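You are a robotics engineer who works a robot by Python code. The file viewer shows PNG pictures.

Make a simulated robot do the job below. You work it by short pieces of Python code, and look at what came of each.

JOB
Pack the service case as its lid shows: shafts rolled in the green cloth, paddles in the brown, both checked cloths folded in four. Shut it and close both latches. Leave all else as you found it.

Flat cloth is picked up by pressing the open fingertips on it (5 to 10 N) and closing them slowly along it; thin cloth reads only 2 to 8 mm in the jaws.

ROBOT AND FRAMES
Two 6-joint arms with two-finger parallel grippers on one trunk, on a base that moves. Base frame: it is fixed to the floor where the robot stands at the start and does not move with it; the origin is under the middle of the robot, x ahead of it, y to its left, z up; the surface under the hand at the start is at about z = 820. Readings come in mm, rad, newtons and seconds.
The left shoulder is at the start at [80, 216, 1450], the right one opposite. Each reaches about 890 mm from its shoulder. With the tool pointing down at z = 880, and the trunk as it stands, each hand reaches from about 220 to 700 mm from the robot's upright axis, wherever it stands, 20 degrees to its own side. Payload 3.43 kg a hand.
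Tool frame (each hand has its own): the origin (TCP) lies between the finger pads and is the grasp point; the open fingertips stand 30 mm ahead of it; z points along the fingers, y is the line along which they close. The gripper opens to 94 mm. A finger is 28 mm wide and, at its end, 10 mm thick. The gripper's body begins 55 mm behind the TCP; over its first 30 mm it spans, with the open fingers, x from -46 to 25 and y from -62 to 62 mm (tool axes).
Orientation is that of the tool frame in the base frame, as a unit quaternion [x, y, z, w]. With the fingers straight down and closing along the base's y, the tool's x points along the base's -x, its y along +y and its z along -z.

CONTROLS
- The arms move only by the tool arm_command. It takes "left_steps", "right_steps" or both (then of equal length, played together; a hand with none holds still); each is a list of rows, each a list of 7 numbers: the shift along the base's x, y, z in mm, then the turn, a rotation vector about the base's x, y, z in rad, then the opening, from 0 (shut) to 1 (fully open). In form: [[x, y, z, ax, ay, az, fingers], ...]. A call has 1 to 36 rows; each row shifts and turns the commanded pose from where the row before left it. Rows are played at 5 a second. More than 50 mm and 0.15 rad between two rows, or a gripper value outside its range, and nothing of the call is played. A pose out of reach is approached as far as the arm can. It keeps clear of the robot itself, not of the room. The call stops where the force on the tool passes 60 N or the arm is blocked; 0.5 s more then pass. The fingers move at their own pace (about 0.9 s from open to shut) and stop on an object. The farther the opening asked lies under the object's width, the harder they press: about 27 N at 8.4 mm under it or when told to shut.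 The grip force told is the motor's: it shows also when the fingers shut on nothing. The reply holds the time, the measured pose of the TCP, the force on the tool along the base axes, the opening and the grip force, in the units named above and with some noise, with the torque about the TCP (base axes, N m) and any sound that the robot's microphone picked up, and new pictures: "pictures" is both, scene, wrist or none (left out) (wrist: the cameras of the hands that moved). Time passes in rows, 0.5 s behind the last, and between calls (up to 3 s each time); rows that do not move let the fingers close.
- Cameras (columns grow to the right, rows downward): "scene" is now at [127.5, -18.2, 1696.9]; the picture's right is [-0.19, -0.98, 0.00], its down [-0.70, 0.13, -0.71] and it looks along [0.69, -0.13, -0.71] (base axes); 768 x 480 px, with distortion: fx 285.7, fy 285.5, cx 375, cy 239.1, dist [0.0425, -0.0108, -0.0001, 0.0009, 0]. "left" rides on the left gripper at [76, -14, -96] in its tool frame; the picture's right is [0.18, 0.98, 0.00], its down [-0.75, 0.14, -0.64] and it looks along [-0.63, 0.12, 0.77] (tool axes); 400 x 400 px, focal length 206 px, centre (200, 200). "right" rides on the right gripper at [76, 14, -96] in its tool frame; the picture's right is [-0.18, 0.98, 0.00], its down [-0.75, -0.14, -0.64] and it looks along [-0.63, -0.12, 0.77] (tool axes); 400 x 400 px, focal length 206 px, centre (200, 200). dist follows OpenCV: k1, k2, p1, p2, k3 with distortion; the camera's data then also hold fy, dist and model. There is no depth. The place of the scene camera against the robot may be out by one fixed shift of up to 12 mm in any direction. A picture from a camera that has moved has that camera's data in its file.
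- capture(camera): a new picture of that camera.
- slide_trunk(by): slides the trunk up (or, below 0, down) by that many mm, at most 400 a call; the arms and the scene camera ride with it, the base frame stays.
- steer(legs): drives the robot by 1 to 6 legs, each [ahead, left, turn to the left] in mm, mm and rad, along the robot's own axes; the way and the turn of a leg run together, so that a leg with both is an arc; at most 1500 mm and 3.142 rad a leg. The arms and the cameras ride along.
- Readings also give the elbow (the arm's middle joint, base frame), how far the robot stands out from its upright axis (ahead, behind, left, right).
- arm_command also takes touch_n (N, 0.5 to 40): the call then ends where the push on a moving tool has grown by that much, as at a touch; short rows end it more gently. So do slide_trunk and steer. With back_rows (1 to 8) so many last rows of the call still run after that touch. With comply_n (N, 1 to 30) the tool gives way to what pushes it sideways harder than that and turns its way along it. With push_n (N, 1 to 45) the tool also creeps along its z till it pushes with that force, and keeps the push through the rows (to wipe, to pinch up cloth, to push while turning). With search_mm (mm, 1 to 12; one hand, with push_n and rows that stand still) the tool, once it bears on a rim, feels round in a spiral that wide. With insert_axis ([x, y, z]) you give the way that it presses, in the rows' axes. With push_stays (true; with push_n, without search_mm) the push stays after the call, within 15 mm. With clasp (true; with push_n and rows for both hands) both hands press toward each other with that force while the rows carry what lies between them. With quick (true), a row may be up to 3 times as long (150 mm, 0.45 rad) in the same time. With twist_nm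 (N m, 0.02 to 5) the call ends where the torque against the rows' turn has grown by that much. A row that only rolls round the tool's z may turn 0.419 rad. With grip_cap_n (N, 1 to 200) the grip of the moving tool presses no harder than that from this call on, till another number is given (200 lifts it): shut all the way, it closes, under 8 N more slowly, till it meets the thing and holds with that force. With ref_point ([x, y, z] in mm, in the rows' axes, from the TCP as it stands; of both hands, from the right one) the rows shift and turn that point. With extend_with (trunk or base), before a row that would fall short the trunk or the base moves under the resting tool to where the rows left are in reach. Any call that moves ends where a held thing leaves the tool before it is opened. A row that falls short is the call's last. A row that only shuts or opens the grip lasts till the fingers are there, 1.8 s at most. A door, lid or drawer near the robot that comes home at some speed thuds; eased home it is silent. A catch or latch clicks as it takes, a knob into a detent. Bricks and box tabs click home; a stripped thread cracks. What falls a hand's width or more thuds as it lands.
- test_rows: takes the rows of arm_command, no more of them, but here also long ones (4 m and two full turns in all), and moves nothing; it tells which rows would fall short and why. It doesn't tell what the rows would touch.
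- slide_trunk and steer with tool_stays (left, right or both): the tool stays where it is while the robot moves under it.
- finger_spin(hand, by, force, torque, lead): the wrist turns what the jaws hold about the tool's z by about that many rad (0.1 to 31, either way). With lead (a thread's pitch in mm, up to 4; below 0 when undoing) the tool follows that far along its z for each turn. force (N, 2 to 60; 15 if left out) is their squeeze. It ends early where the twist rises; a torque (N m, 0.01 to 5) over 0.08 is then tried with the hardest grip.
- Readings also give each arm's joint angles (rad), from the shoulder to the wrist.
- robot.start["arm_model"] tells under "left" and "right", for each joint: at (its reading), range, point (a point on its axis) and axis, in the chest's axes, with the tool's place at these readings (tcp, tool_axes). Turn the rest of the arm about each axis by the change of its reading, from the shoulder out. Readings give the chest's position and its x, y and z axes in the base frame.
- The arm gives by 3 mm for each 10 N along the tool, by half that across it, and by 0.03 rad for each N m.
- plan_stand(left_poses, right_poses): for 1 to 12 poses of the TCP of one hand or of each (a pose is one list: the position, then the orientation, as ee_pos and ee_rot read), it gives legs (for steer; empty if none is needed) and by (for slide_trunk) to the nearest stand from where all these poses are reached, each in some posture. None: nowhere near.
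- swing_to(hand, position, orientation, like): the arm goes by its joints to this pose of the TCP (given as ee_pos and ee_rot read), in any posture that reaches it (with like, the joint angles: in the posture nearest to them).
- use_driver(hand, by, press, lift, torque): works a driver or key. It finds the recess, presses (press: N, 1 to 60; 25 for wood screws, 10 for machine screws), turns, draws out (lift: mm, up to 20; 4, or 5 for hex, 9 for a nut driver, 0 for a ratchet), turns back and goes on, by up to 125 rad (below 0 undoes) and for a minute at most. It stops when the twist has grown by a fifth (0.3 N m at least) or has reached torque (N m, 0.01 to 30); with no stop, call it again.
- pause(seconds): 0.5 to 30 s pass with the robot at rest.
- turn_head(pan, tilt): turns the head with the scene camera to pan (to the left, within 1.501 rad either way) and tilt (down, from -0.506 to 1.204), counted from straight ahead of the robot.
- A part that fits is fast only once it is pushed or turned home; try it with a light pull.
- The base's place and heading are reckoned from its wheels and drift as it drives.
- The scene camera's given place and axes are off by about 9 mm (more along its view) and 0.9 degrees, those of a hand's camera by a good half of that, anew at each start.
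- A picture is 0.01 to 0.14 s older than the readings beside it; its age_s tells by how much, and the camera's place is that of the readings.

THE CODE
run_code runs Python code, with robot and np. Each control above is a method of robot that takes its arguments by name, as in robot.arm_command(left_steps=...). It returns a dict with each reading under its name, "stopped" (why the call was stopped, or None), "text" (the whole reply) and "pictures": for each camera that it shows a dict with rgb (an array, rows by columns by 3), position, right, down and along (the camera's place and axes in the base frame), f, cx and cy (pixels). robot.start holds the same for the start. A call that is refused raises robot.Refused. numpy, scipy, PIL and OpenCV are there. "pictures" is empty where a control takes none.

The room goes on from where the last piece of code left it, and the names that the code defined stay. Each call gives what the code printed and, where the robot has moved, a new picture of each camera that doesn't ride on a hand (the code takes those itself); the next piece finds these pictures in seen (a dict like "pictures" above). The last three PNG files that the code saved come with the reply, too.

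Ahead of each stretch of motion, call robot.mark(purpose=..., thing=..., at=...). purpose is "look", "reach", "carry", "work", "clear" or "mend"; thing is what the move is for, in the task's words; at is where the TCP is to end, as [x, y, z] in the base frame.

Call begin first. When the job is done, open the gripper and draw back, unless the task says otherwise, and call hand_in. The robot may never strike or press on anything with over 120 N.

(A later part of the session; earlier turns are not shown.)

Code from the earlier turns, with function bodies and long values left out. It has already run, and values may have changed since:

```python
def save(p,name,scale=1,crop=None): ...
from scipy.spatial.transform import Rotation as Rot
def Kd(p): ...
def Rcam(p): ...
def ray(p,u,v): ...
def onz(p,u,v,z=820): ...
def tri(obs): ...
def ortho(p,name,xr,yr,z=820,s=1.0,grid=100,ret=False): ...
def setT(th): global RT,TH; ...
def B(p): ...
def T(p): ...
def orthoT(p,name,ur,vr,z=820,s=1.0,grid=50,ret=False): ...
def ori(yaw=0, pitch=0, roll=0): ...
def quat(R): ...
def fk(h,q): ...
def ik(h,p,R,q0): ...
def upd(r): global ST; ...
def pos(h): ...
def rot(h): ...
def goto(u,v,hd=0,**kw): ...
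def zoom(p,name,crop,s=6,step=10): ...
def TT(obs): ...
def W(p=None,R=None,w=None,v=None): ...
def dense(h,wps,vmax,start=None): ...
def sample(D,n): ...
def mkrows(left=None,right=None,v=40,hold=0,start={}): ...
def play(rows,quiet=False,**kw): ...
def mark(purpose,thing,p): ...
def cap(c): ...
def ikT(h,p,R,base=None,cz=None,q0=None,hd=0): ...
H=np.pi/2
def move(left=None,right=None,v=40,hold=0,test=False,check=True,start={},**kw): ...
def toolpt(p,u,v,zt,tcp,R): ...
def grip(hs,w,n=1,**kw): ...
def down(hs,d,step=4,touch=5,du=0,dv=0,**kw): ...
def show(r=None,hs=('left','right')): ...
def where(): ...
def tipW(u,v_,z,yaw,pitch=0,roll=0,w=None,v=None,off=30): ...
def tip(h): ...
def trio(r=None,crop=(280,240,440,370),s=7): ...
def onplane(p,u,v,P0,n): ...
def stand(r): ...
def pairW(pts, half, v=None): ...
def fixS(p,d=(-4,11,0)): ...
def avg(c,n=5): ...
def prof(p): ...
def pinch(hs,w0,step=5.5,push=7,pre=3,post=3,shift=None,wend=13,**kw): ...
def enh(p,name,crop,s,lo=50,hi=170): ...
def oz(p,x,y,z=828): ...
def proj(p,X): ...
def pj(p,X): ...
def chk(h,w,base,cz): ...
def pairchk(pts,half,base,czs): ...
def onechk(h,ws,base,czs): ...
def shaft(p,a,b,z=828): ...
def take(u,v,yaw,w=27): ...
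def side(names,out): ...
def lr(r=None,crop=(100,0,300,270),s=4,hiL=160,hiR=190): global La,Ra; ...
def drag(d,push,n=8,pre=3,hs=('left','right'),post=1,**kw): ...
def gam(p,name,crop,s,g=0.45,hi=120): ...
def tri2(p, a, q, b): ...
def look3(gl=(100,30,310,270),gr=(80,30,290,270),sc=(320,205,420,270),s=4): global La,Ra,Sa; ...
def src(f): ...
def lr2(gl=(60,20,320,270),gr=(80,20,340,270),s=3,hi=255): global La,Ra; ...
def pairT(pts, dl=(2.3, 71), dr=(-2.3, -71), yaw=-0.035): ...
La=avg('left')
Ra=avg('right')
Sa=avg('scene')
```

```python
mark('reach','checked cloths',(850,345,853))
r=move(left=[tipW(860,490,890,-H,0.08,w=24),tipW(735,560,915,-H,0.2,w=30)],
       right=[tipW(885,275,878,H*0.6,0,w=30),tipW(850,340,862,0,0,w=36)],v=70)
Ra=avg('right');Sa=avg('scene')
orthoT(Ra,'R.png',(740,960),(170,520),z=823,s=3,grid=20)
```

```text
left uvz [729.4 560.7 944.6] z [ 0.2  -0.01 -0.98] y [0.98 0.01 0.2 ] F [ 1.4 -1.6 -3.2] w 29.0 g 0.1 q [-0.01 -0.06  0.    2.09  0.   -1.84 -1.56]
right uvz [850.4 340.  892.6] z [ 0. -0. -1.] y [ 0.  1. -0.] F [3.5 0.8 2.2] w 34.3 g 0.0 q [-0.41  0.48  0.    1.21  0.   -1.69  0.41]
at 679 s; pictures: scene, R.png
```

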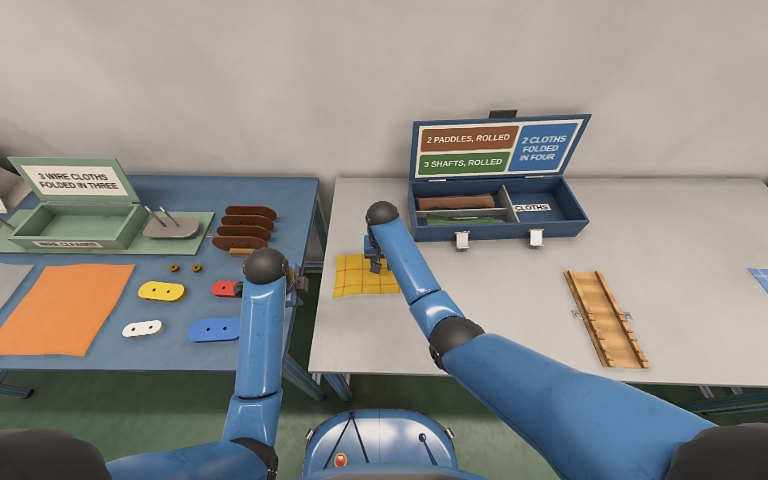

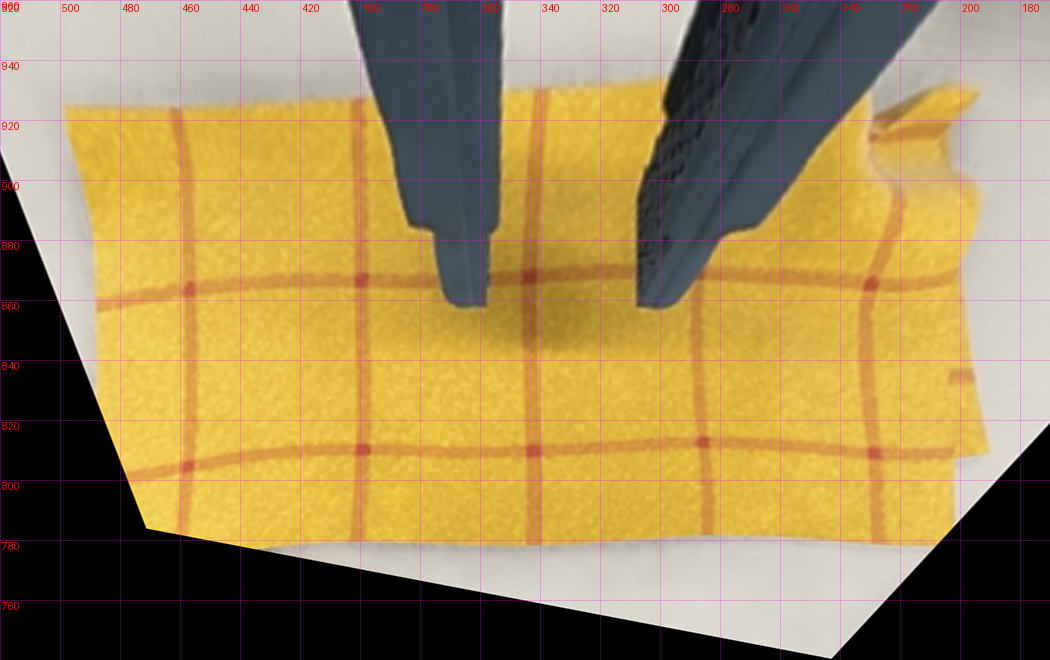

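```python
r=move(right=[tipW(852,345,827,0,w=34.5)],v=25)
mark('work','checked cloths',(852,345,1000))
r=pinch('right',34.5,push=9,step=5,wend=14,post=0)
r=grip('right',0,1)
print(np.round(tip('right'),1))
r=move(right=[tipW(852,345,866,0)],v=20)
Ra=avg('right');Sa=avg('scene')
gam(Ra,'R.png',(0,0,400,270),3,0.8,255)
enh(Sa,'S.png',(310,235,450,320),8,0,255)
```

```text
right uvz [851.5 345.3 857.6] z [-0. -0. -1.] y [-0.01  1.   -0.  ] F [4.  1.7 2.5] w 34.3 g 0.0 q [-0.42  0.5   0.    1.07  0.   -1.57  0.41]
right uvz [851.9 344.9 852.1] z [ 0.  0. -1.] y [-0.01  1.    0.  ] F [2.9 0.7 9.2] w 14.0 g 1.1 q [-0.42  0.5   0.    1.04  0.   -1.55  0.41]
right uvz [851.9 345.5 852.1] z [ 0.  0. -1.] y [-0.01  1.    0.  ] F [1.2 2.9 9.9] w 2.1 g 27.3 q [-0.41  0.5   0.    1.04  0.   -1.55  0.41]
[851.9 345.5 822.1]
right uvz [851.8 344.2 892.8] z [-0.  0. -1.] y [0. 1. 0.] F [1.5 1.7 1.7] w 2.1 g 26.7 q [-0.41  0.49  0.    1.19  0.   -1.69  0.42]
at 684 s; pictures: scene, R.png, S.png
```

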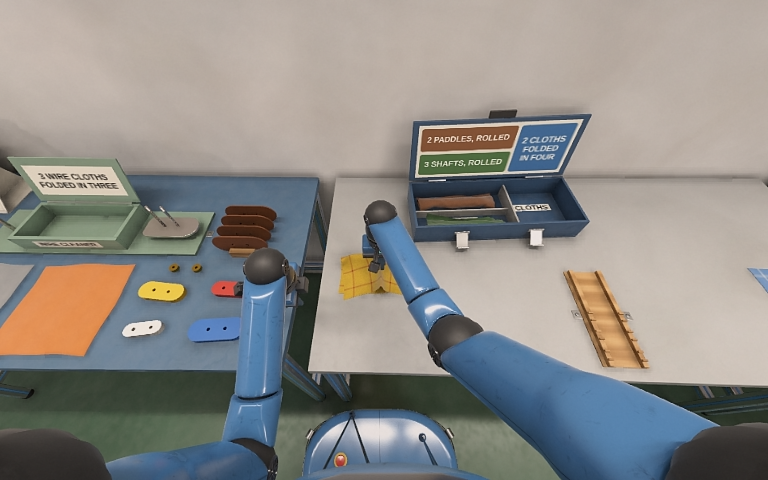

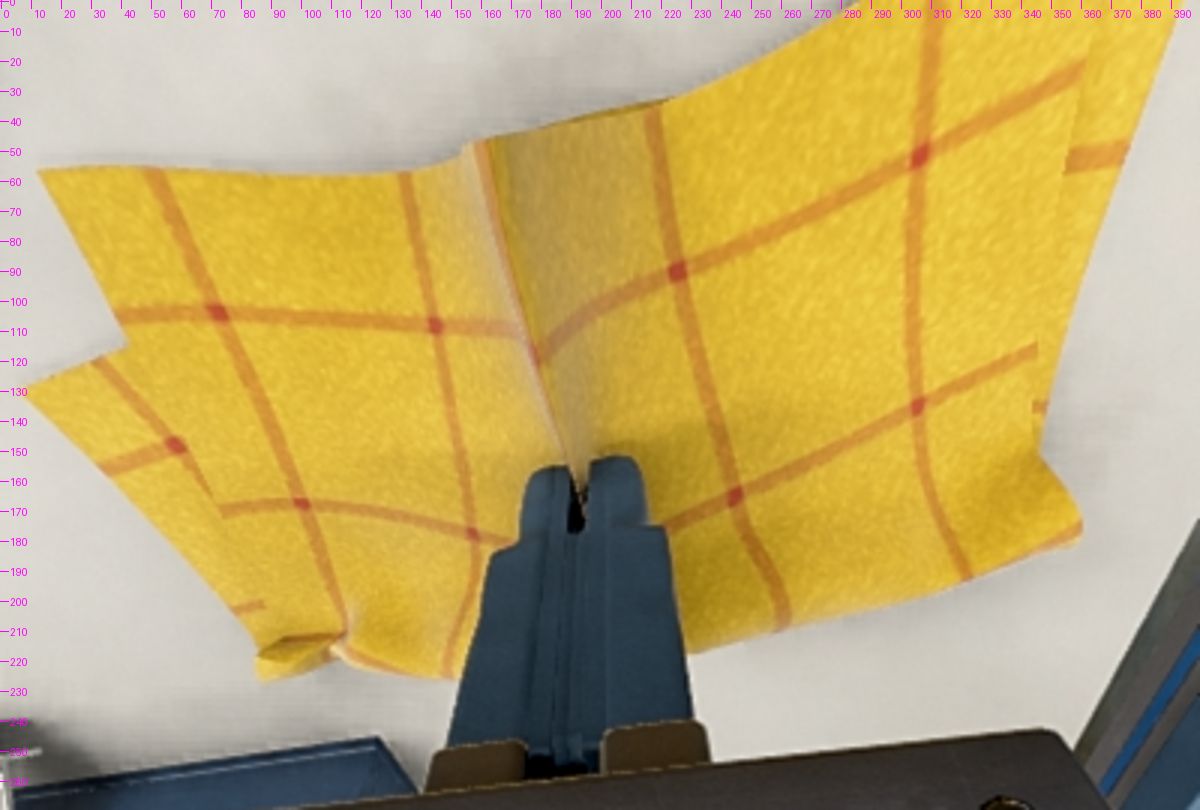

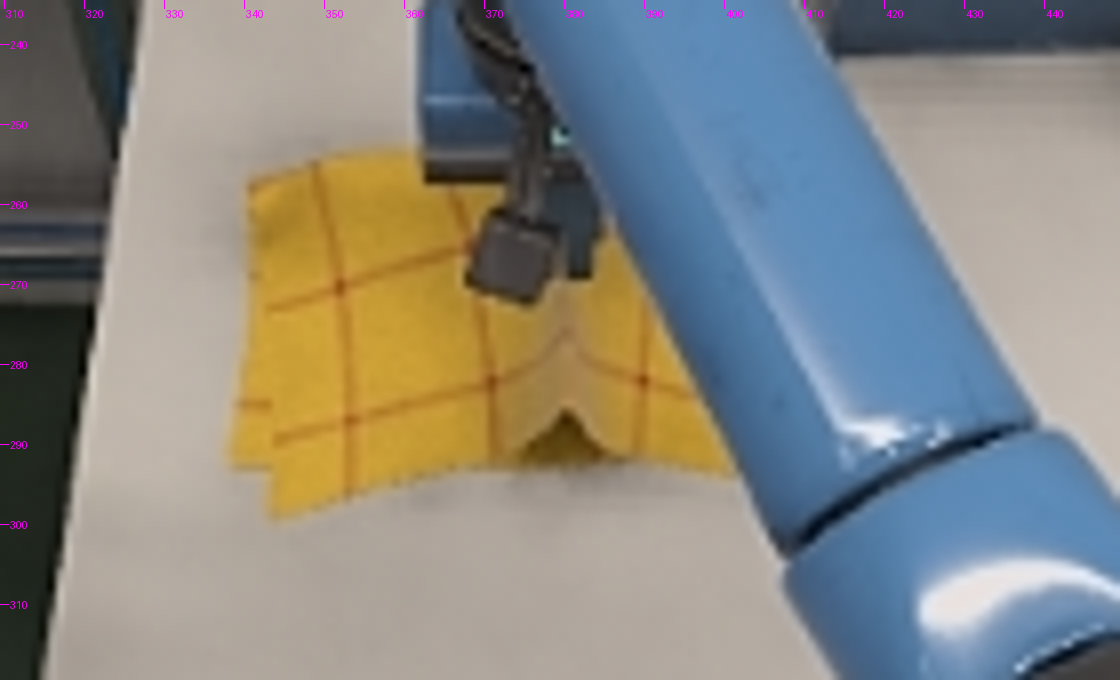

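```python
for f in (ori,mkrows,chk,ikT): src(f)
am=robot.start['arm_model']['right']
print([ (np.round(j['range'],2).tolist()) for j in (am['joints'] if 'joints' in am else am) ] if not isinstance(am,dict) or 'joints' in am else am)
```

```text
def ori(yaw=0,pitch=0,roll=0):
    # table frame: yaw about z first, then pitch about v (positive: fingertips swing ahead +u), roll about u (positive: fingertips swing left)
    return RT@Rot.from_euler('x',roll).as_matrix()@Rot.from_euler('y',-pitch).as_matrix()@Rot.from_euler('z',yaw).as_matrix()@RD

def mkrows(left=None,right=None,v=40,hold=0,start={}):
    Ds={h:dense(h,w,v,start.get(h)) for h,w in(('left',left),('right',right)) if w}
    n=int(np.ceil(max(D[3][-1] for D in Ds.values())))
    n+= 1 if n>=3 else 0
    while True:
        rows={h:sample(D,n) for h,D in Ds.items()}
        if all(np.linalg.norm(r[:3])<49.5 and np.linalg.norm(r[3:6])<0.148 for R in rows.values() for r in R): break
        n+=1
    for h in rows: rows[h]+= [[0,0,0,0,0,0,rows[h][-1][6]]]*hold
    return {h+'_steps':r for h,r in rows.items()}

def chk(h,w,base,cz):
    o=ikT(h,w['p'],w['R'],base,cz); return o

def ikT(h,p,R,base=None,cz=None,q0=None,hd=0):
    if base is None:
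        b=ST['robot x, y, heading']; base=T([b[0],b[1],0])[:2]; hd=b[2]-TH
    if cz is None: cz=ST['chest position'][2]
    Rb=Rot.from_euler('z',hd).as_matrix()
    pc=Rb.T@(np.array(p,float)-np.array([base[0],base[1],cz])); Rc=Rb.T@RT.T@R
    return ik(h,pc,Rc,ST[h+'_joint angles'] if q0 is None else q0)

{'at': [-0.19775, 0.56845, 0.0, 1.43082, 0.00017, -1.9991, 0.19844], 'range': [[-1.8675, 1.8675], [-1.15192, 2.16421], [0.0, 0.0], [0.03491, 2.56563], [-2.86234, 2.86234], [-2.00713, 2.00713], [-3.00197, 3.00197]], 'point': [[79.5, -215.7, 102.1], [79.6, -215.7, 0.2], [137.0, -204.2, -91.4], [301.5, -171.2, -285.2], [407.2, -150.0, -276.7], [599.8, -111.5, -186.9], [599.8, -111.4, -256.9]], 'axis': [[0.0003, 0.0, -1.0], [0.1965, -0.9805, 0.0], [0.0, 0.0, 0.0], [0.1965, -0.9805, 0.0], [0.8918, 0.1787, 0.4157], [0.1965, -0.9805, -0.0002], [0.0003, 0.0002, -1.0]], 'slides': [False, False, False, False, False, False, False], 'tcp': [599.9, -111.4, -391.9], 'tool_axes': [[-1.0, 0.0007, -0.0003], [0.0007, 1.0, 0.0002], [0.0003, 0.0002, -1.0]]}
at 684 s; pictures: none, as the robot has not moved
```

```python
def pair2(pts,half,tilt,v=None):
    # pts: (u,v,ztip,yaw,pitch[,w[,speed]]); tips lean inward by tilt (left,right)
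    if np.isscalar(tilt): tilt=(tilt,tilt)
    L=[];Rr=[]
    for p in pts:
        u,y,z,yaw,pit=p[:5]; w=p[5] if len(p)>5 else None; sp=p[6] if len(p)>6 else v
        Z=Rot.from_euler('z',yaw).as_matrix()
        for lst,sg,t in((L,1,tilt[0]),(Rr,-1,tilt[1])):
            Rt=Z@Rot.from_euler('y',-pit).as_matrix()@Rot.from_euler('x',-sg*t).as_matrix()@(RT.T@ori(-sg*H,0))
            c=np.array([u,y,z])+Z@np.array([0,sg*half,0])
            lst.append(W(c-30*Rt[:,2],RT@Rt,w,sp))
    return dict(left=L,right=Rr)
def tst(pw):
    rows={}
    for h in pw:
        p=np.array(pos(h)); R=rot(h); rr=[]
        for w in pw[h]:
            d=B(np.array(w['p'])-p); rv=Rot.from_matrix(w['R']@np.array(R).T).as_rotvec()
            rr.append([float(x) for x in d]+[float(x) for x in rv]+[0.3]); p=np.array(w['p']);R=w['R']
        rows[h+'_steps']=rr
    return robot.test_rows(**rows)['text']
src(pos);src(rot)
for half,t in ((70,0),(62,0),(55,0),(55,0.1),(55,0.2),(50,0.15),(50,0.25)):
    print(half,t,tst(pair2([(800,345,880,0,0),(800,345,823,0,0)],half,t)))
```

```text
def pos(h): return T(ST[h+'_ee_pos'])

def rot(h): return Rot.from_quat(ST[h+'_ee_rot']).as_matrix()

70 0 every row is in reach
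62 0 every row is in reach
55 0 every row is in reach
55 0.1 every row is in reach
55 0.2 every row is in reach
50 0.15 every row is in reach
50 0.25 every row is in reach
at 684 s; pictures: scene
```

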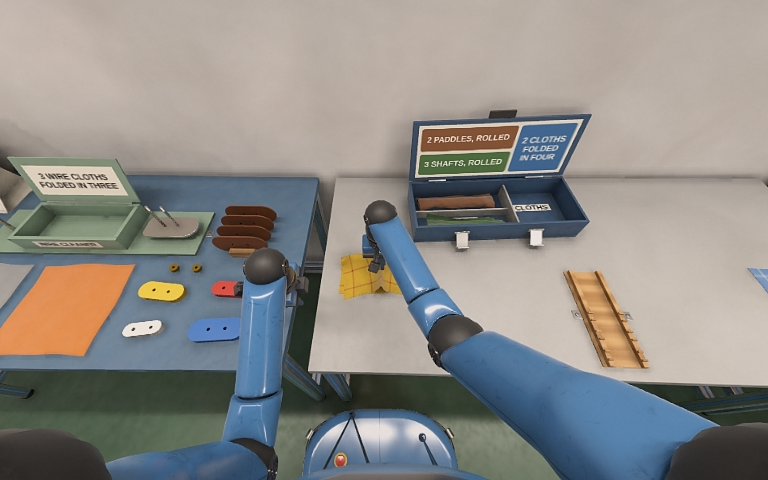

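```python
for half,t in ((45,0),(35,0),(20,0),(35,0.2)):
    print(half,t,tst(pair2([(800,345,880,0,0),(800,345,823,0,0)],half,t)))
for vv in (215,345,480):
  for tl in ((0,0.25),(0.1,0.2),(0,0.45)):
    print(vv,tl,tst(pair2([(850,vv,880,0,0),(850,vv,880,-H/2,0),(850,vv,880,-H,0),(850,vv,823,-H,0)],52,tl)))
```

```text
45 0 every row is in reach
35 0 left hand would fall short: row 1, 2 (row 1: the arm would meet the other arm; short by 15.0 mm and 0.017 rad; no clear posture reaches the last pose from here; it does with the base 100.0 mm ahead and 0.0 to the left; it does with the tool turned by [-0.244, -0.471, 0.0] rad about the base axes; with extend_with the robot looks for a place from which the rows are in reach)
right hand would fall short: row 1, 2 (row 1: the arm would meet the other arm; short by 4.0 mm and 0.105 rad; another posture of the arm reaches the last pose; with extend_with the robot looks for a place from which the rows are in reach)
20 0 left hand would fall short: row 1, 2 (row 1: the arm would meet the other arm; short by 42.0 mm and 0.035 rad; no clear posture reaches the last pose from here; it does with the base 100.0 mm ahead and 0.0 to the left; it does with the tool turned by [-0.244, -0.471, 0.0] rad about the base axes; with extend_with the robot looks for a place from which the rows are in reach)
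right hand would fall short: row 2 (row 2: the arm would meet the other arm; short by 28.0 mm and 0.0 rad; another posture of the arm reaches the last pose; with extend_with the robot looks for a place from which the rows are in reach)
35 0.2 every row is in reach
215 (0, 0.25) left hand would fall short: row 3, 4 (row 3: the arm is stretched; short by 13.0 mm and 0.262 rad; the last pose is in reach with the trunk moved by -100.0 mm; with extend_with the robot looks for a place from which the rows are in reach)
215 (0.1, 0.2) left hand would fall short: row 3, 4 (row 3: the arm is stretched; short by 29.0 mm and 0.524 rad; the last pose is in reach with the trunk moved by -150.0 mm; with extend_with the robot looks for a place from which the rows are in reach)
215 (0, 0.45) left hand would fall short: row 3, 4 (row 3: the arm is stretched; short by 13.0 mm and 0.262 rad; the last pose is in reach with the trunk moved by -100.0 mm; with extend_with the robot looks for a place from which the rows are in reach)
345 (0, 0.25) left hand would fall short: row 3 (row 3: the arm would meet the other arm; short by 4.0 mm and 0.07 rad; no clear posture reaches the last pose from here; it does with the base 0.0 mm ahead and -100.0 to the left and the trunk moved by -150.0; with extend_with the robot looks for a place from which the rows are in reach)
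right hand would fall short: row 3 (row 3: the arm would meet the other arm; short by 7.0 mm and 0.122 rad; another posture of the arm reaches the last pose; with extend_with the robot looks for a place from which the rows are in reach)
345 (0.1, 0.2) left hand would fall short: row 3 (row 3: the arm would meet the other arm; short by 4.0 mm and 0.07 rad; no clear posture reaches the last pose from here; it does with the base 0.0 mm ahead and -100.0 to the left and the trunk moved by -150.0; with extend_with the robot looks for a place from which the rows are in reach)
right hand would fall short: row 3 (row 3: the arm would meet the other arm; short by 4.0 mm and 0.07 rad; another posture of the arm reaches the last pose; with extend_with the robot looks for a place from which the rows are in reach)
345 (0, 0.45) every row is in reach
480 (0, 0.25) left hand would fall short: row 3 (row 3: the arm would meet the other arm; short by 17.0 mm and 0.332 rad; another posture of the arm reaches the last pose; with extend_with the robot looks for a place from which the rows are in reach)
right hand would fall short: row 3 (row 3: the arm would meet the other arm; short by 26.0 mm and 0.454 rad; the last pose is in reach with the trunk moved by -50.0 mm; with extend_with the robot looks for a place from which the rows are in reach)
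480 (0.1, 0.2) left hand would fall short: row 3 (row 3: the arm would meet the other arm; short by 21.0 mm and 0.384 rad; another posture of the arm reaches the last pose; with extend_with the robot looks for a place from which the rows are in reach)
right hand would fall short: row 3 (row 3: the arm would meet the other arm; short by 19.0 mm and 0.332 rad; another posture of the arm reaches the last pose; with extend_with the robot looks for a place from which the rows are in reach)
480 (0, 0.45) left hand would fall short: row 3 (row 3: the arm would meet the other arm; short by 10.0 mm and 0.209 rad; another posture of the arm reaches the last pose; with extend_with the robot looks for a place from which the rows are in reach)
right hand would fall short: row 3 (row 3: the arm would meet the other arm; short by 16.0 mm and 0.262 rad; the last pose is in reach with the trunk moved by -100.0 mm; with extend_with the robot looks for a place from which the rows are in reach)
at 684 s; pictures: scene
```

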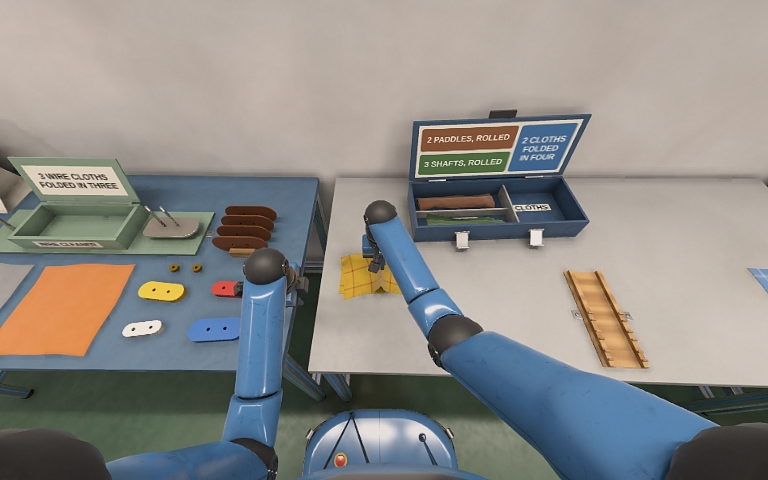

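```python
mark('mend','checked cloths',(912,262,853))
r=move(right=[tipW(852,345,856,0,w=16),tipW(852,345,850,0,w=30)],v=5)
r=move(left=[tipW(820,500,900,-H,0.1,w=34),tipW(905,440,868,-H,0,w=34)],
       right=[tipW(856,340,885,0.2,0,w=34),tipW(885,290,885,1.0,0,w=34),tipW(905,250,868,H,0,w=34)],v=60)
La=avg('left');Ra=avg('right');Sa=avg('scene')
orthoT(La,'L.png',(760,960),(320,530),z=825,s=4,grid=20)
orthoT(Ra,'R.png',(760,960),(160,370),z=825,s=4,grid=20)
side(['L.png','R.png'],'LR.png')
orthoT(fixS(Sa),'S.png',(740,960),(160,530),z=823,s=3,grid=20)
```

```text
right uvz [852.4 345.3 879.9] z [-0.01  0.   -1.  ] y [0. 1. 0.] F [2.6 2.4 2.5] w 30.4 g 0.0 q [-0.42  0.5   0.    1.14  0.   -1.65  0.42]
left uvz [905.  440.2 898.5] z [ 0.01  0.   -1.  ] y [ 1.   -0.    0.01] F [-0.5  0.5 -1.4] w 35.0 g 0.1 q [-0.23  0.57  0.    1.09 -0.   -1.65 -1.34]
right uvz [904.8 249.7 897.9] z [ 0.    0.01 -1.  ] y [-1.  0. -0.] F [ 1.  -0.1 -0.2] w 33.2 g 0.1 q [-0.21  0.56  0.    1.09  0.01 -1.65 -1.36]
at 688 s; pictures: scene, LR.png, S.png
```

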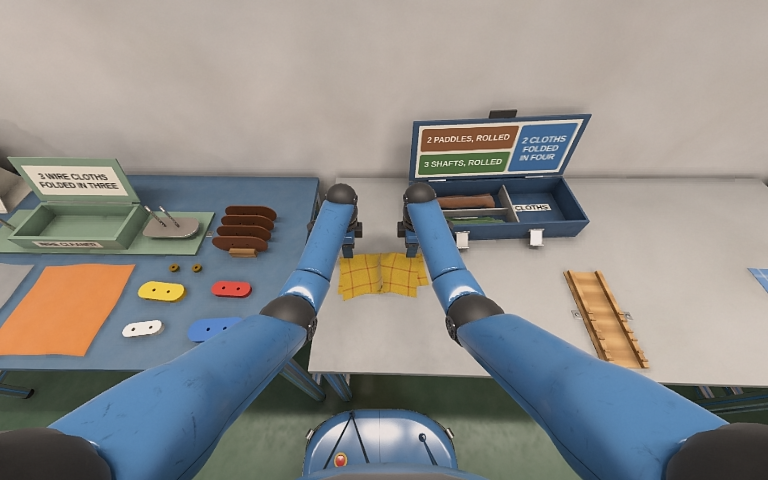

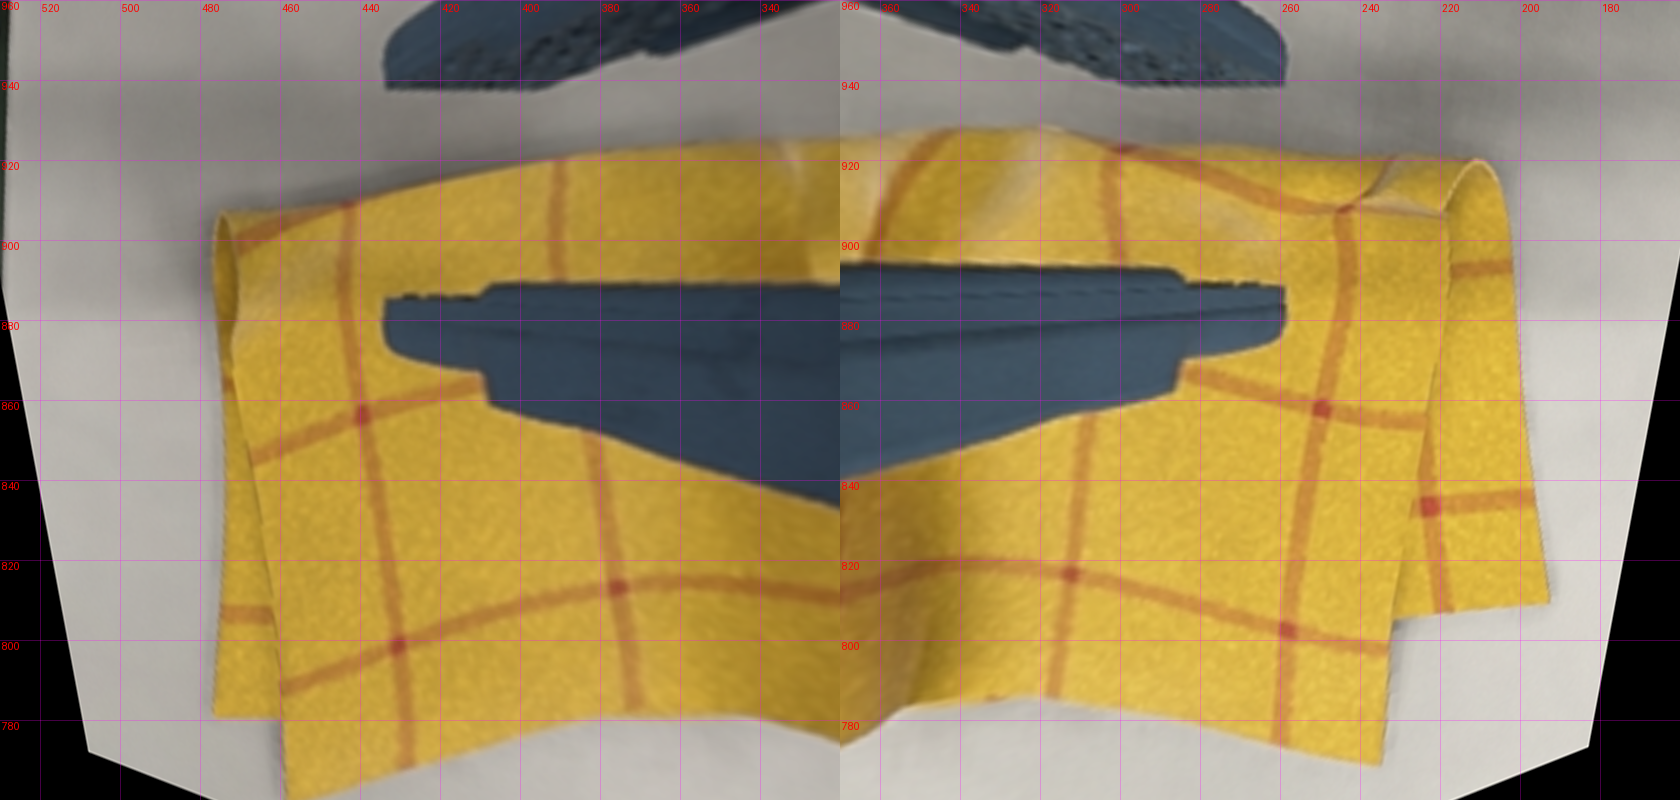

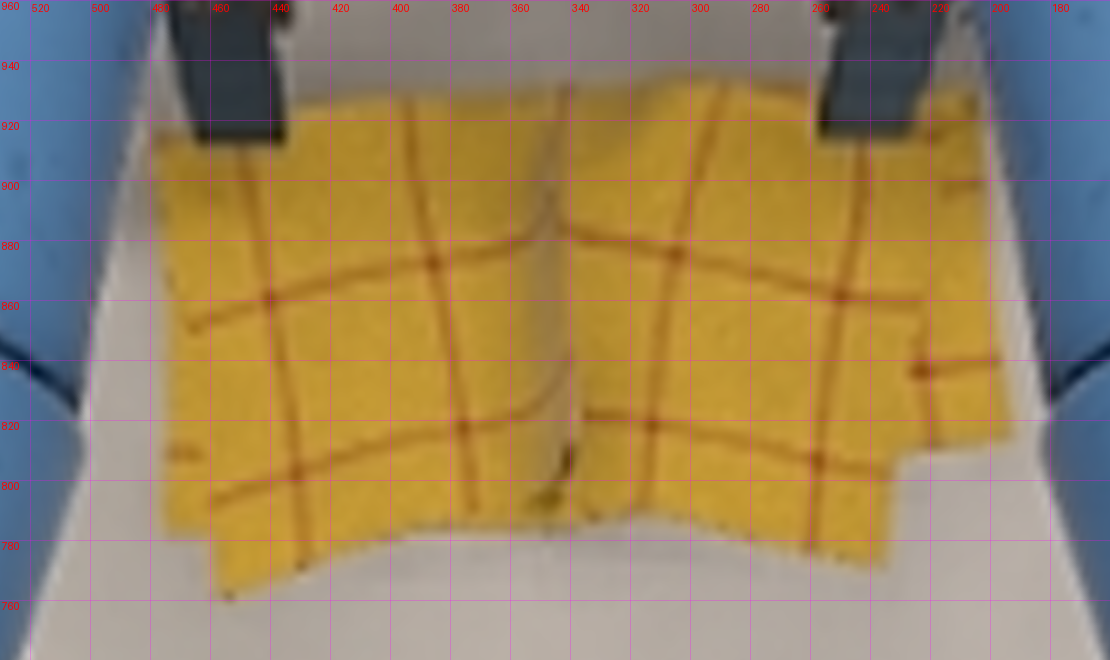

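```python
def chk2(pw,base=None,czs=(1400,)):
    for cz in czs:
        print(cz,' | '.join(' '.join('%4.1f(%.2f,%.2f,%.2f)'%((lambda o:(o[1],o[0][3],o[0][5],o[0][6]))(ikT(h,pw[h][i]['p'],pw[h][i]['R'],base,cz))) for h in('left','right')) for i in range(len(pw['left']))))
for psi in (-H,-1.1,-0.8):
  for tl in ((0,0),(-0.1,0.3)):
    d=np.array([np.cos(psi),np.sin(psi)])
    c0=np.array([745,300])-d*np.array([60,0]); c1=c0+d*150
    pw=pair2([(c0[0],c0[1],970,psi,0.25),(c1[0],c1[1],826,psi,0)],105,tl)
    print(round(psi,2),tl,np.round(c0),np.round(c1)); chk2(pw,None,(1400,1450,1500))
```

```text
-1.57 (0, 0) [745. 300.] [745. 150.]
1400  0.0(1.44,-1.87,-2.66) 59.0(2.18,-2.01,0.55) | 26.6(0.22,-1.10,-2.43)  0.0(1.99,-1.76,0.07)
1450  0.0(1.33,-1.73,-2.69) 32.1(2.03,-2.01,0.59) | 46.5(0.22,-0.97,-2.43)  0.0(1.83,-1.60,0.07)
1500  0.0(1.20,-1.59,-2.72)  3.9(1.88,-2.01,0.62) | 69.5(0.22,-0.85,-2.43)  0.0(1.65,-1.44,0.07)
-1.57 (-0.1, 0.3) [745. 300.] [745. 150.]
1400  0.0(1.54,-1.81,-2.64) 16.3(2.25,-2.01,0.57) | 15.6(0.22,-1.05,-2.38)  0.0(2.10,-1.37,0.09)
1450  0.0(1.43,-1.67,-2.67)  0.0(2.12,-1.95,0.63) | 36.2(0.22,-0.92,-2.37)  0.0(1.94,-1.22,0.09)
1500  0.0(1.30,-1.53,-2.70)  0.0(1.99,-1.80,0.70) | 60.0(0.22,-0.80,-2.37)  0.0(1.75,-1.07,0.10)
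-1.1 (0, 0) [718. 300.] [786. 166.]
1400  0.0(1.76,-1.90,-2.22) 36.2(2.34,-2.01,0.01) | 16.2(0.22,-1.12,-2.07)  0.0(1.86,-1.77,-0.51)
1450  0.0(1.66,-1.76,-2.25) 10.3(2.19,-2.01,0.05) | 36.1(0.22,-0.99,-2.07)  0.0(1.70,-1.61,-0.51)
1500  0.0(1.54,-1.62,-2.27)  0.0(2.06,-1.91,0.09) | 59.2(0.22,-0.87,-2.07)  0.0(1.52,-1.45,-0.51)
-1.1 (-0.1, 0.3) [718. 300.] [786. 166.]
1400  0.0(1.82,-1.85,-2.21)  0.0(2.45,-1.89,0.04) |  9.6(0.22,-1.10,-2.00)  0.0(1.97,-1.48,-0.64)
1450  0.0(1.72,-1.71,-2.22)  0.0(2.32,-1.72,0.10) | 29.9(0.22,-0.97,-1.99)  0.0(1.81,-1.32,-0.67)
1500  0.0(1.60,-1.56,-2.23)  0.0(2.19,-1.55,0.15) | 53.5(0.22,-0.84,-1.99)  0.0(1.63,-1.17,-0.70)
-0.8 (0, 0) [703. 300.] [808. 192.]
1400  0.0(1.94,-1.92,-1.94) 19.9(2.39,-2.01,-0.36) |  0.2(0.22,-1.17,-1.85)  0.0(1.74,-1.76,-0.81)
1450  0.0(1.84,-1.77,-1.96)  0.0(2.26,-1.97,-0.32) | 20.2(0.22,-1.03,-1.85)  0.0(1.58,-1.60,-0.81)
1500  0.0(1.72,-1.62,-1.97)  0.0(2.13,-1.81,-0.28) | 43.4(0.22,-0.90,-1.85)  0.0(1.39,-1.44,-0.81)
-0.8 (-0.1, 0.3) [703. 300.] [808. 192.]
1400  0.0(1.97,-1.89,-1.92)  0.0(2.51,-1.77,-0.39) |  0.0(0.44,-1.26,-1.78)  0.0(1.83,-1.56,-0.95)
1450  0.0(1.87,-1.74,-1.92)  0.0(2.38,-1.58,-0.37) | 17.0(0.22,-1.02,-1.76)  0.0(1.67,-1.41,-0.98)
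1500  0.0(1.75,-1.58,-1.92)  0.0(2.24,-1.41,-0.34) | 40.5(0.22,-0.88,-1.75)  0.0(1.49,-1.25,-1.03)
at 688 s; pictures: none, as the robot has not moved
```

```python
psi=-0.9; d1=np.array([np.cos(psi),np.sin(psi)]); d2=np.array([-np.sin(psi),np.cos(psi)]); c=np.array([752.,305.])
a=c-85*d1; b=c+66*d1
for tl in ((0,0),(0,0.12)):
    pw=pair2([(880,345,900,0,0.1),(830,350,962,-0.2,0.25),(a[0],a[1],965,psi,0.35),(b[0],b[1],826,psi,0)],105,tl)
    chk2(pw,None,(1400,1430)); print(tst(pw))
p2=psi+H
n0=c-125*d2; n1=c+125*d2
pw=pair2([(n0[0],n0[1],860,p2,0),(n0[0],n0[1],822,p2,0),(c[0],c[1],940,p2,0.25),(n1[0],n1[1],826,p2,0)],52,0)
chk2(pw,None,(1400,1430)); print(tst(pw))
```

```text
1400  0.0(1.41,-1.74,-1.35)  0.0(1.42,-1.74,-1.36) |  0.0(1.79,-1.84,-1.54)  0.0(1.91,-1.90,-1.11) |  0.0(2.02,-1.87,-2.19) 32.4(2.24,-2.01,-0.02) |  0.0(0.78,-1.45,-2.02)  0.0(1.79,-1.76,-0.51)
1430  0.0(1.33,-1.65,-1.35)  0.0(1.34,-1.65,-1.36) |  0.0(1.73,-1.75,-1.54)  0.0(1.85,-1.81,-1.10) |  0.0(1.96,-1.78,-2.22) 17.2(2.16,-2.01,0.02) |  0.0(0.58,-1.30,-2.02)  0.0(1.70,-1.67,-0.51)
right hand would fall short: row 3, 4 (row 3: joint 5 at its end (1 is at the shoulder); short by 107.0 mm and 0.367 rad; another posture of the arm reaches the last pose; with extend_with the robot looks for a place from which the rows are in reach)
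1400  0.0(1.41,-1.74,-1.35)  0.0(1.43,-1.72,-1.39) |  0.0(1.79,-1.84,-1.54)  0.0(1.95,-1.86,-1.13) |  0.0(2.02,-1.87,-2.19) 12.1(2.29,-2.01,-0.01) |  0.0(0.78,-1.45,-2.02)  0.0(1.85,-1.66,-0.54)
1430  0.0(1.33,-1.65,-1.35)  0.0(1.36,-1.64,-1.40) |  0.0(1.73,-1.75,-1.54)  0.0(1.89,-1.76,-1.13) |  0.0(1.96,-1.78,-2.22)  0.0(2.21,-1.99,0.02) |  0.0(0.58,-1.30,-2.02)  0.0(1.76,-1.56,-0.55)
right hand would fall short: row 3 (row 3: joint 5 at its end (1 is at the shoulder); short by 31.0 mm and 0.105 rad; another posture of the arm reaches the last pose; with extend_with the robot looks for a place from which the rows are in reach)
1400  0.0(1.75,-1.85,-0.04)  0.0(1.95,-1.87,-2.07) |  0.0(1.64,-1.73,-0.04)  0.0(1.85,-1.75,-2.07) |  0.0(1.89,-2.00,-0.33)  0.0(1.94,-1.85,-1.95) |  0.0(1.34,-1.66,-0.60)  0.0(0.86,-1.48,-1.85)
1430  0.0(1.67,-1.76,-0.04)  0.0(1.87,-1.78,-2.07) |  0.0(1.55,-1.64,-0.04)  0.0(1.75,-1.66,-2.07) |  0.0(1.82,-1.91,-0.30)  0.0(1.88,-1.75,-1.96) |  0.0(1.24,-1.57,-0.60)  0.0(0.68,-1.35,-1.85)
every row is in reach
at 688 s; pictures: scene
```

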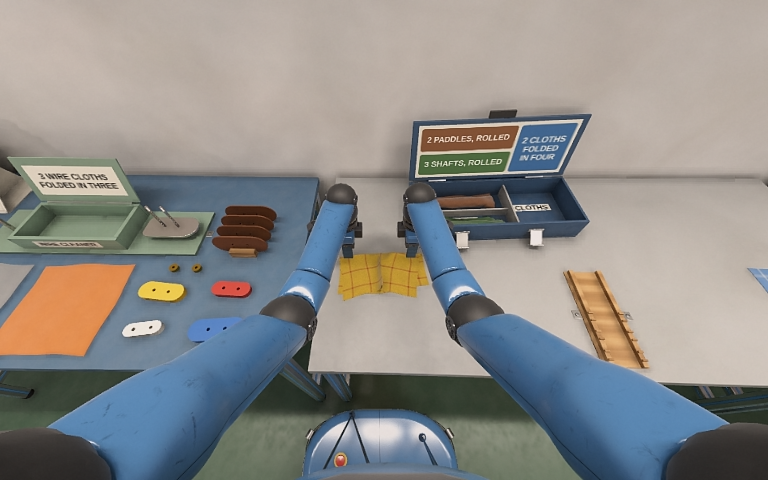

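```python
def pinch2(spec,push=6.5,pre=3,n=4,wend=14):
    # spec: hand -> (w0,(du,dv) whole shift while closing to 2 mm)
    rows={};last={}
    for h,(w0,sh) in spec.items():
        ws=[w0]*pre+list(np.linspace(w0,wend,n+1)[1:])+[wend]
        dw=-np.diff([w0]+ws)/(w0-2); fr=np.zeros(len(ws)); fr[1:]=dw[:-1]
        s=B([sh[0],sh[1],0])
        rows[h+'_steps']=[[float(s[0]*f),float(s[1]*f),0,0,0,0,float(w/94)] for w,f in zip(ws,fr)]
        last[h]=s*(1-fr.sum())
    play(rows,push_n=push,quiet=True)
    # the last stretch: shut, with the rest of the shift
    rows={h+'_steps':[[0,0,0,0,0,0,0.0],[float(last[h][0]),float(last[h][1]),0,0,0,0,0.0]] if np.linalg.norm(last[h])>0.5 else [[0,0,0,0,0,0,0.0]]*2 for h in spec}
    return play(rows)
r=move(left=[tipW(903,440,845,-H,w=27),tipW(903,440,826.5,-H,w=27)],right=[tipW(913,245,845,H,w=40),tipW(913,245,826.5,H,w=40)],v=22)
r=pinch2({'left':(27,(0,0)),'right':(40,(9,0))})
tl,tr=tip('left'),tip('right');print(np.round(tl,1),np.round(tr,1))
r=move(left=[tipW(tl[0]-2,443,845,-H),tipW(895,447,872,-H,0.05)],right=[tipW(tr[0]-3,243,845,H),tipW(905,239,872,H,0.05)],v=25)
lr2(gl=(20,20,300,270),gr=(100,20,380,270))
```

```text
left uvz [902.1 439.6 856.3] z [-0.  0. -1.] y [ 1. -0. -0.] F [ 0.6 -0.5 -0.7] w 26.9 g 0.1 q [-0.23  0.58  0.    0.92 -0.   -1.51 -1.34]
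right uvz [912.1 245.3 857.2] z [-0. -0. -1.] y [-1.  0.  0.] F [ 1.  -0.6 -1.1] w 39.5 g 0.1 q [-0.2   0.61  0.    0.88 -0.   -1.49 -1.37]
left uvz [903.1 439.4 852.3] z [ 0.  0. -1.] y [ 1. -0.  0.] F [1.7 1.4 0.9] w 2.1 g 27.3 q [-0.23  0.59  0.    0.9  -0.   -1.49 -1.34]
right uvz [920.9 245.8 853.5] z [-0.   -0.01 -1.  ] y [-1. -0.  0.] F [0.1 0.8 6.3] w 6.6 g 10.5 q [-0.2   0.66  0.    0.78 -0.   -1.44 -1.37]
[903.1 439.5 822.3] [920.9 245.7 823.5]
left uvz [893.9 446.2 900.9] z [ 0.04 -0.   -1.  ] y [ 1.   -0.    0.04] F [ 0.7  1.2 -2.2] w 2.1 g 26.6 q [-0.23  0.5   0.    1.2  -0.01 -1.66 -1.35]
right uvz [903.6 239.1 899.1] z [ 0.05  0.01 -1.  ] y [-1.    0.   -0.05] F [ 1.2  1.1 -1. ] w 2.4 g 26.8 q [-0.2   0.52  0.    1.17 -0.   -1.64 -1.37]
at 698 s; pictures: scene, LR.png
```

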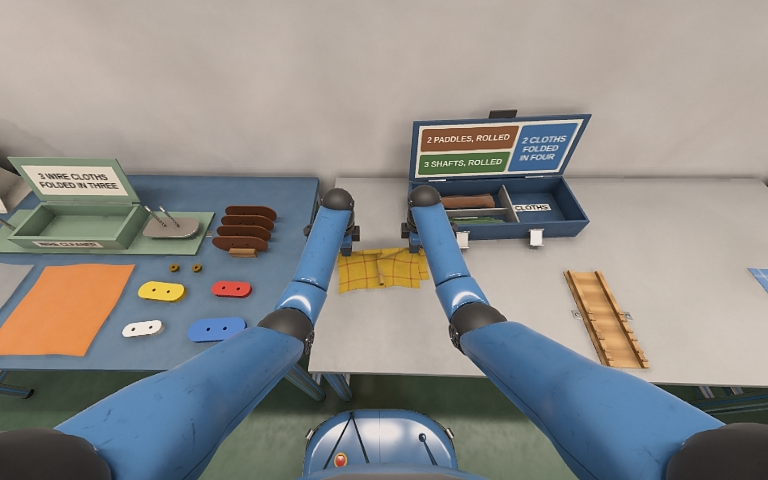

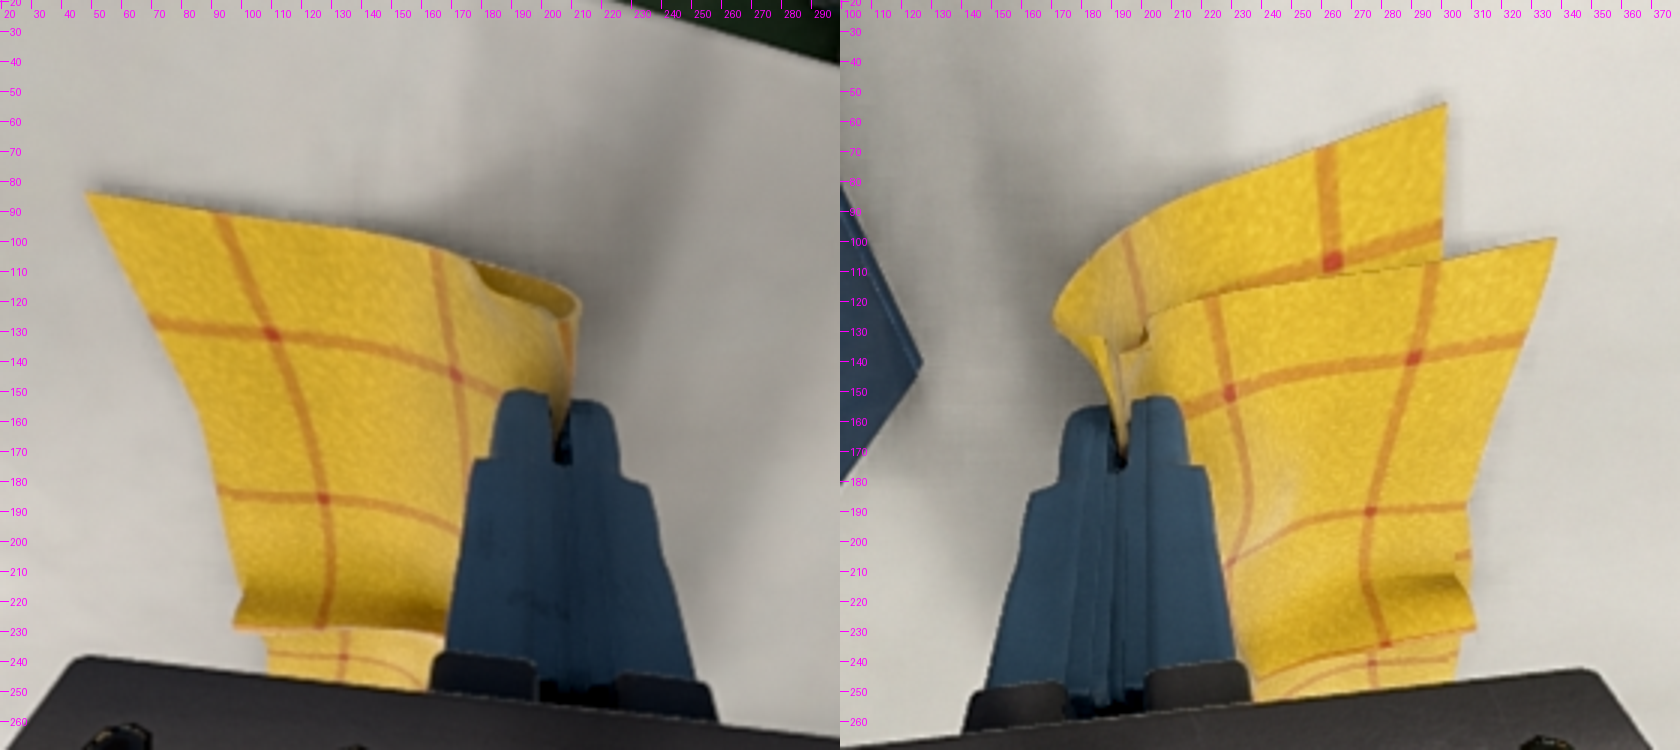

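```python
def pair3(pts,half):
    # pts: (u,v,ztip,yaw,pitch,(tiltL,tiltR)[,w[,speed]])
    out={'left':[],'right':[]}
    for p in pts:
        q=pair2([tuple(p[:5])+tuple(p[6:])],half,p[5])
        for h in out: out[h]+=q[h]
    return out
pw=pair3([(868,345,920,0,0.12,(0,0)),(815,352,960,-0.25,0.28,(0,0.03)),(750,362,962,-0.65,0.45,(0,0.1)),(715,362,960,psi,0.5,(0,0.17))],104)
chk2(pw)
r=move(**pw,v=45)
La=cap('left');Ra=cap('right');Sa=cap('scene')
gam(La,'L.png',(60,20,300,270),3,0.8,255);gam(Ra,'R.png',(100,20,340,270),3,0.8,255);side(['L.png','R.png'],'LR.png')
enh(Sa,'S.png',(310,245,450,360),8,0,255)
```

```text
1400  0.0(1.52,-1.80,-1.34)  0.0(1.53,-1.80,-1.35) |  0.0(1.84,-1.82,-1.59)  0.0(1.99,-1.88,-1.04) |  0.0(2.00,-1.70,-2.00)  0.0(2.22,-1.89,-0.43) |  0.0(2.00,-1.70,-2.22)  0.0(2.23,-1.99,-0.04)
left uvz [786.8 438.  985.9] z [ 0.3  -0.38 -0.87] y [ 0.54 -0.69  0.49] F [-3.2  0.3 -0.8] w 2.1 g 26.5 q [-0.14  0.06  0.    2.02  0.34 -1.69 -2.22]
right uvz [620.9 304.9 986.2] z [ 0.43 -0.27 -0.86] y [-0.55  0.68 -0.48] F [3.9 2.9 1.7] w 2.4 g 26.9 q [-0.95 -0.15  0.    2.24 -0.58 -1.99 -0.04]
at 701 s; pictures: scene, LR.png, S.png
```

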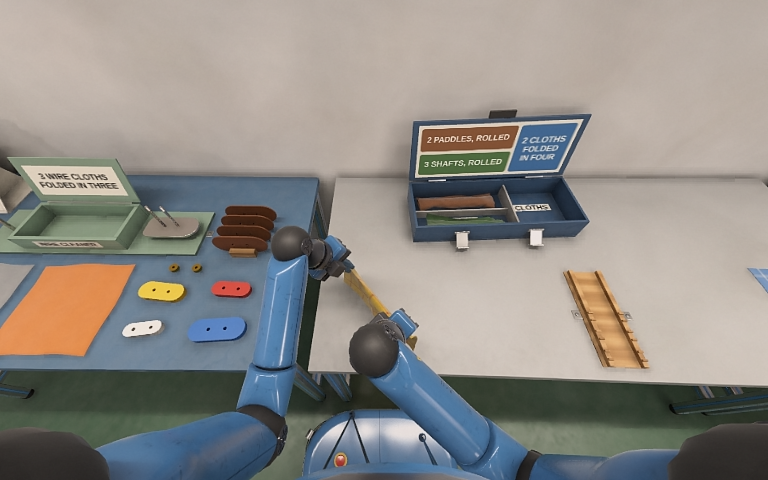

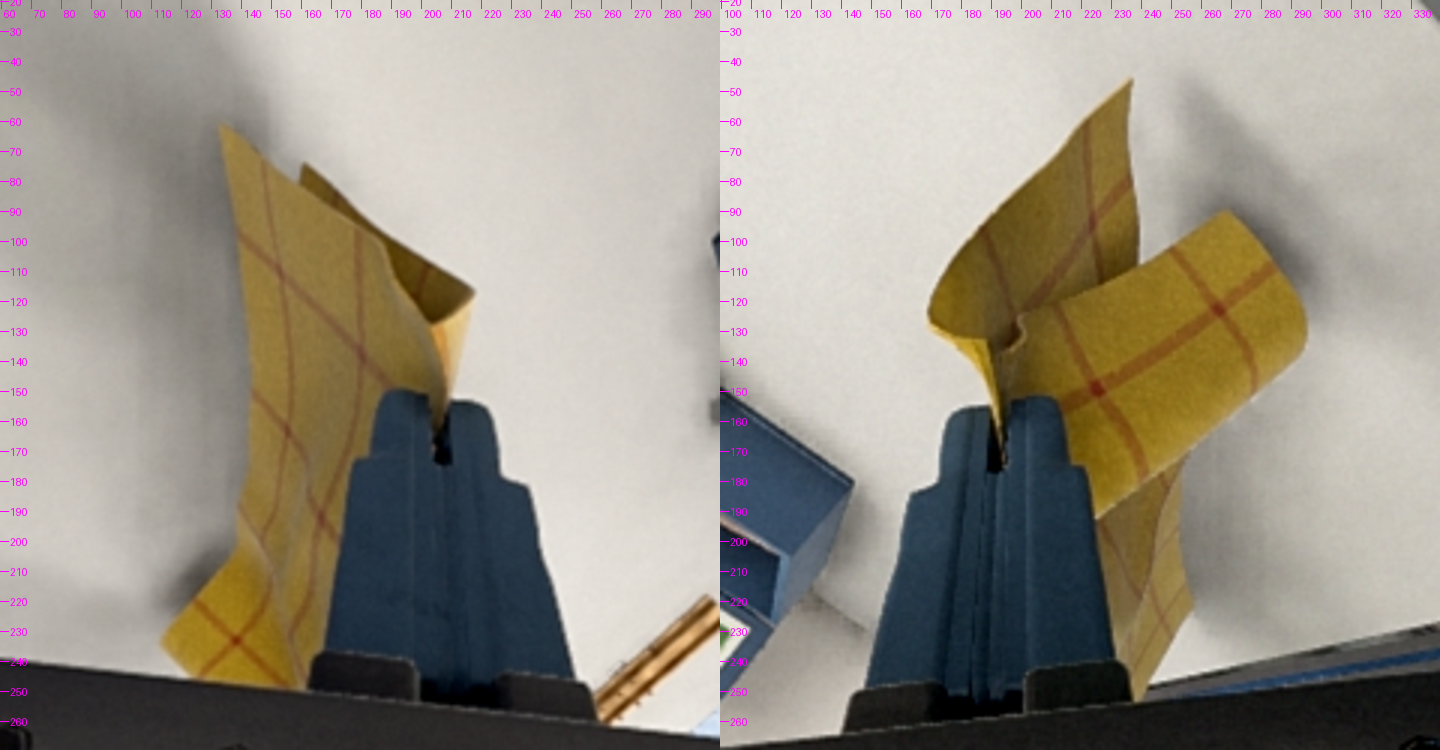

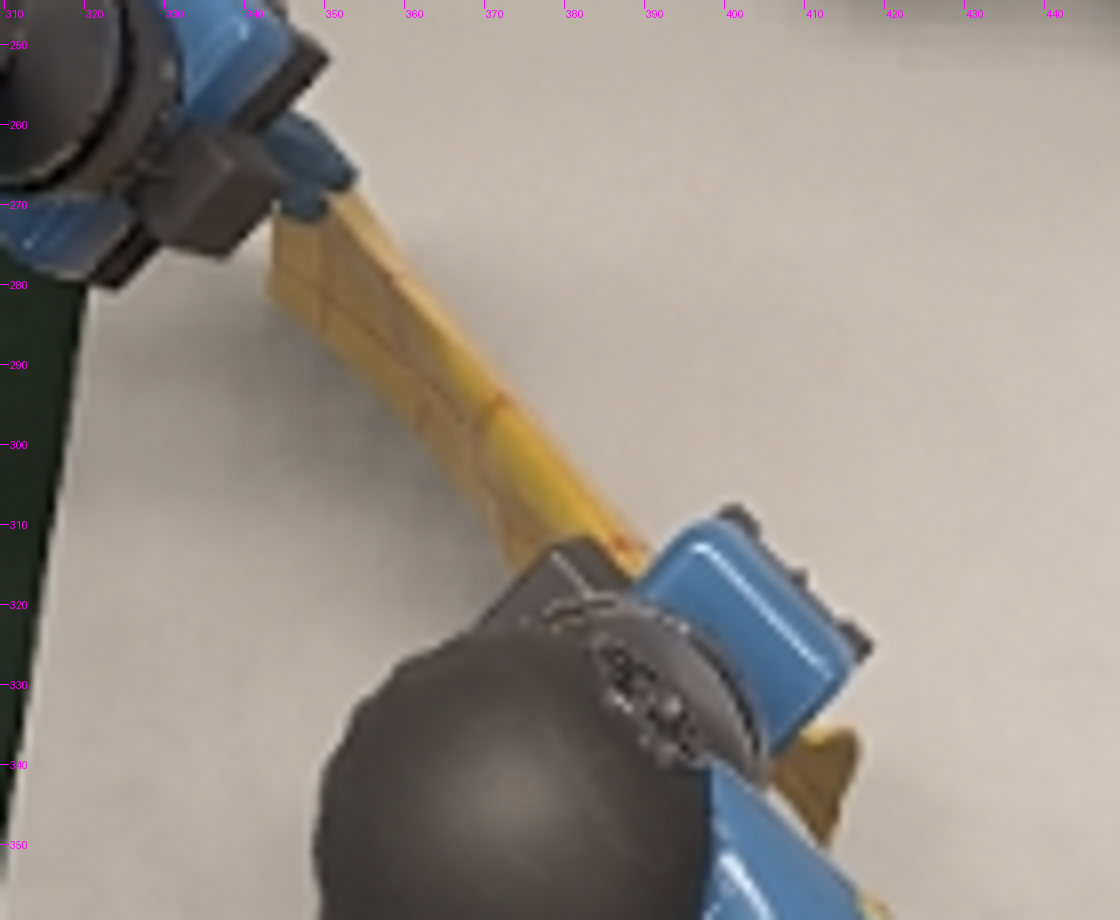

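```python
a=np.array([715.,362.])
def P(s,z,pit,t,*rest): 
    q=a+s*d1; return (q[0],q[1],z,psi,pit,t)+rest
pw=pair3([P(18,946,0.45,(0,0.13)),P(75,888,0.22,(0,0.03)),P(125,842,0.03,(0,0)),P(142,828,0,(0,0))],104)
chk2(pw)
r=move(**pw,v=30)
lr2(gl=(0,0,300,270),gr=(100,0,400,270))
```

```text
1400  0.0(1.92,-1.69,-2.20)  0.0(2.21,-1.96,-0.08) |  0.0(1.51,-1.65,-2.11)  0.0(2.05,-1.86,-0.27) |  0.0(0.95,-1.52,-2.04)  0.0(1.84,-1.80,-0.46) |  0.0(0.70,-1.41,-2.02)  0.0(1.76,-1.77,-0.52)
left uvz [884.8 316.1 858.4] z [-0.  0. -1.] y [ 0.62 -0.78 -0.  ] F [ 1.2  1.5 -2. ] w 2.1 g 26.6 q [-0.45  0.7   0.    0.71 -0.   -1.42 -2.02]
right uvz [721.7 187.  861. ] z [ 0. -0. -1.] y [-0.62  0.78 -0.  ] F [2. 4. 6.] w 2.4 g 26.6 q [-0.15 -0.01  0.    1.78  0.   -1.77 -0.52]
at 704 s; pictures: scene, LR.png
```

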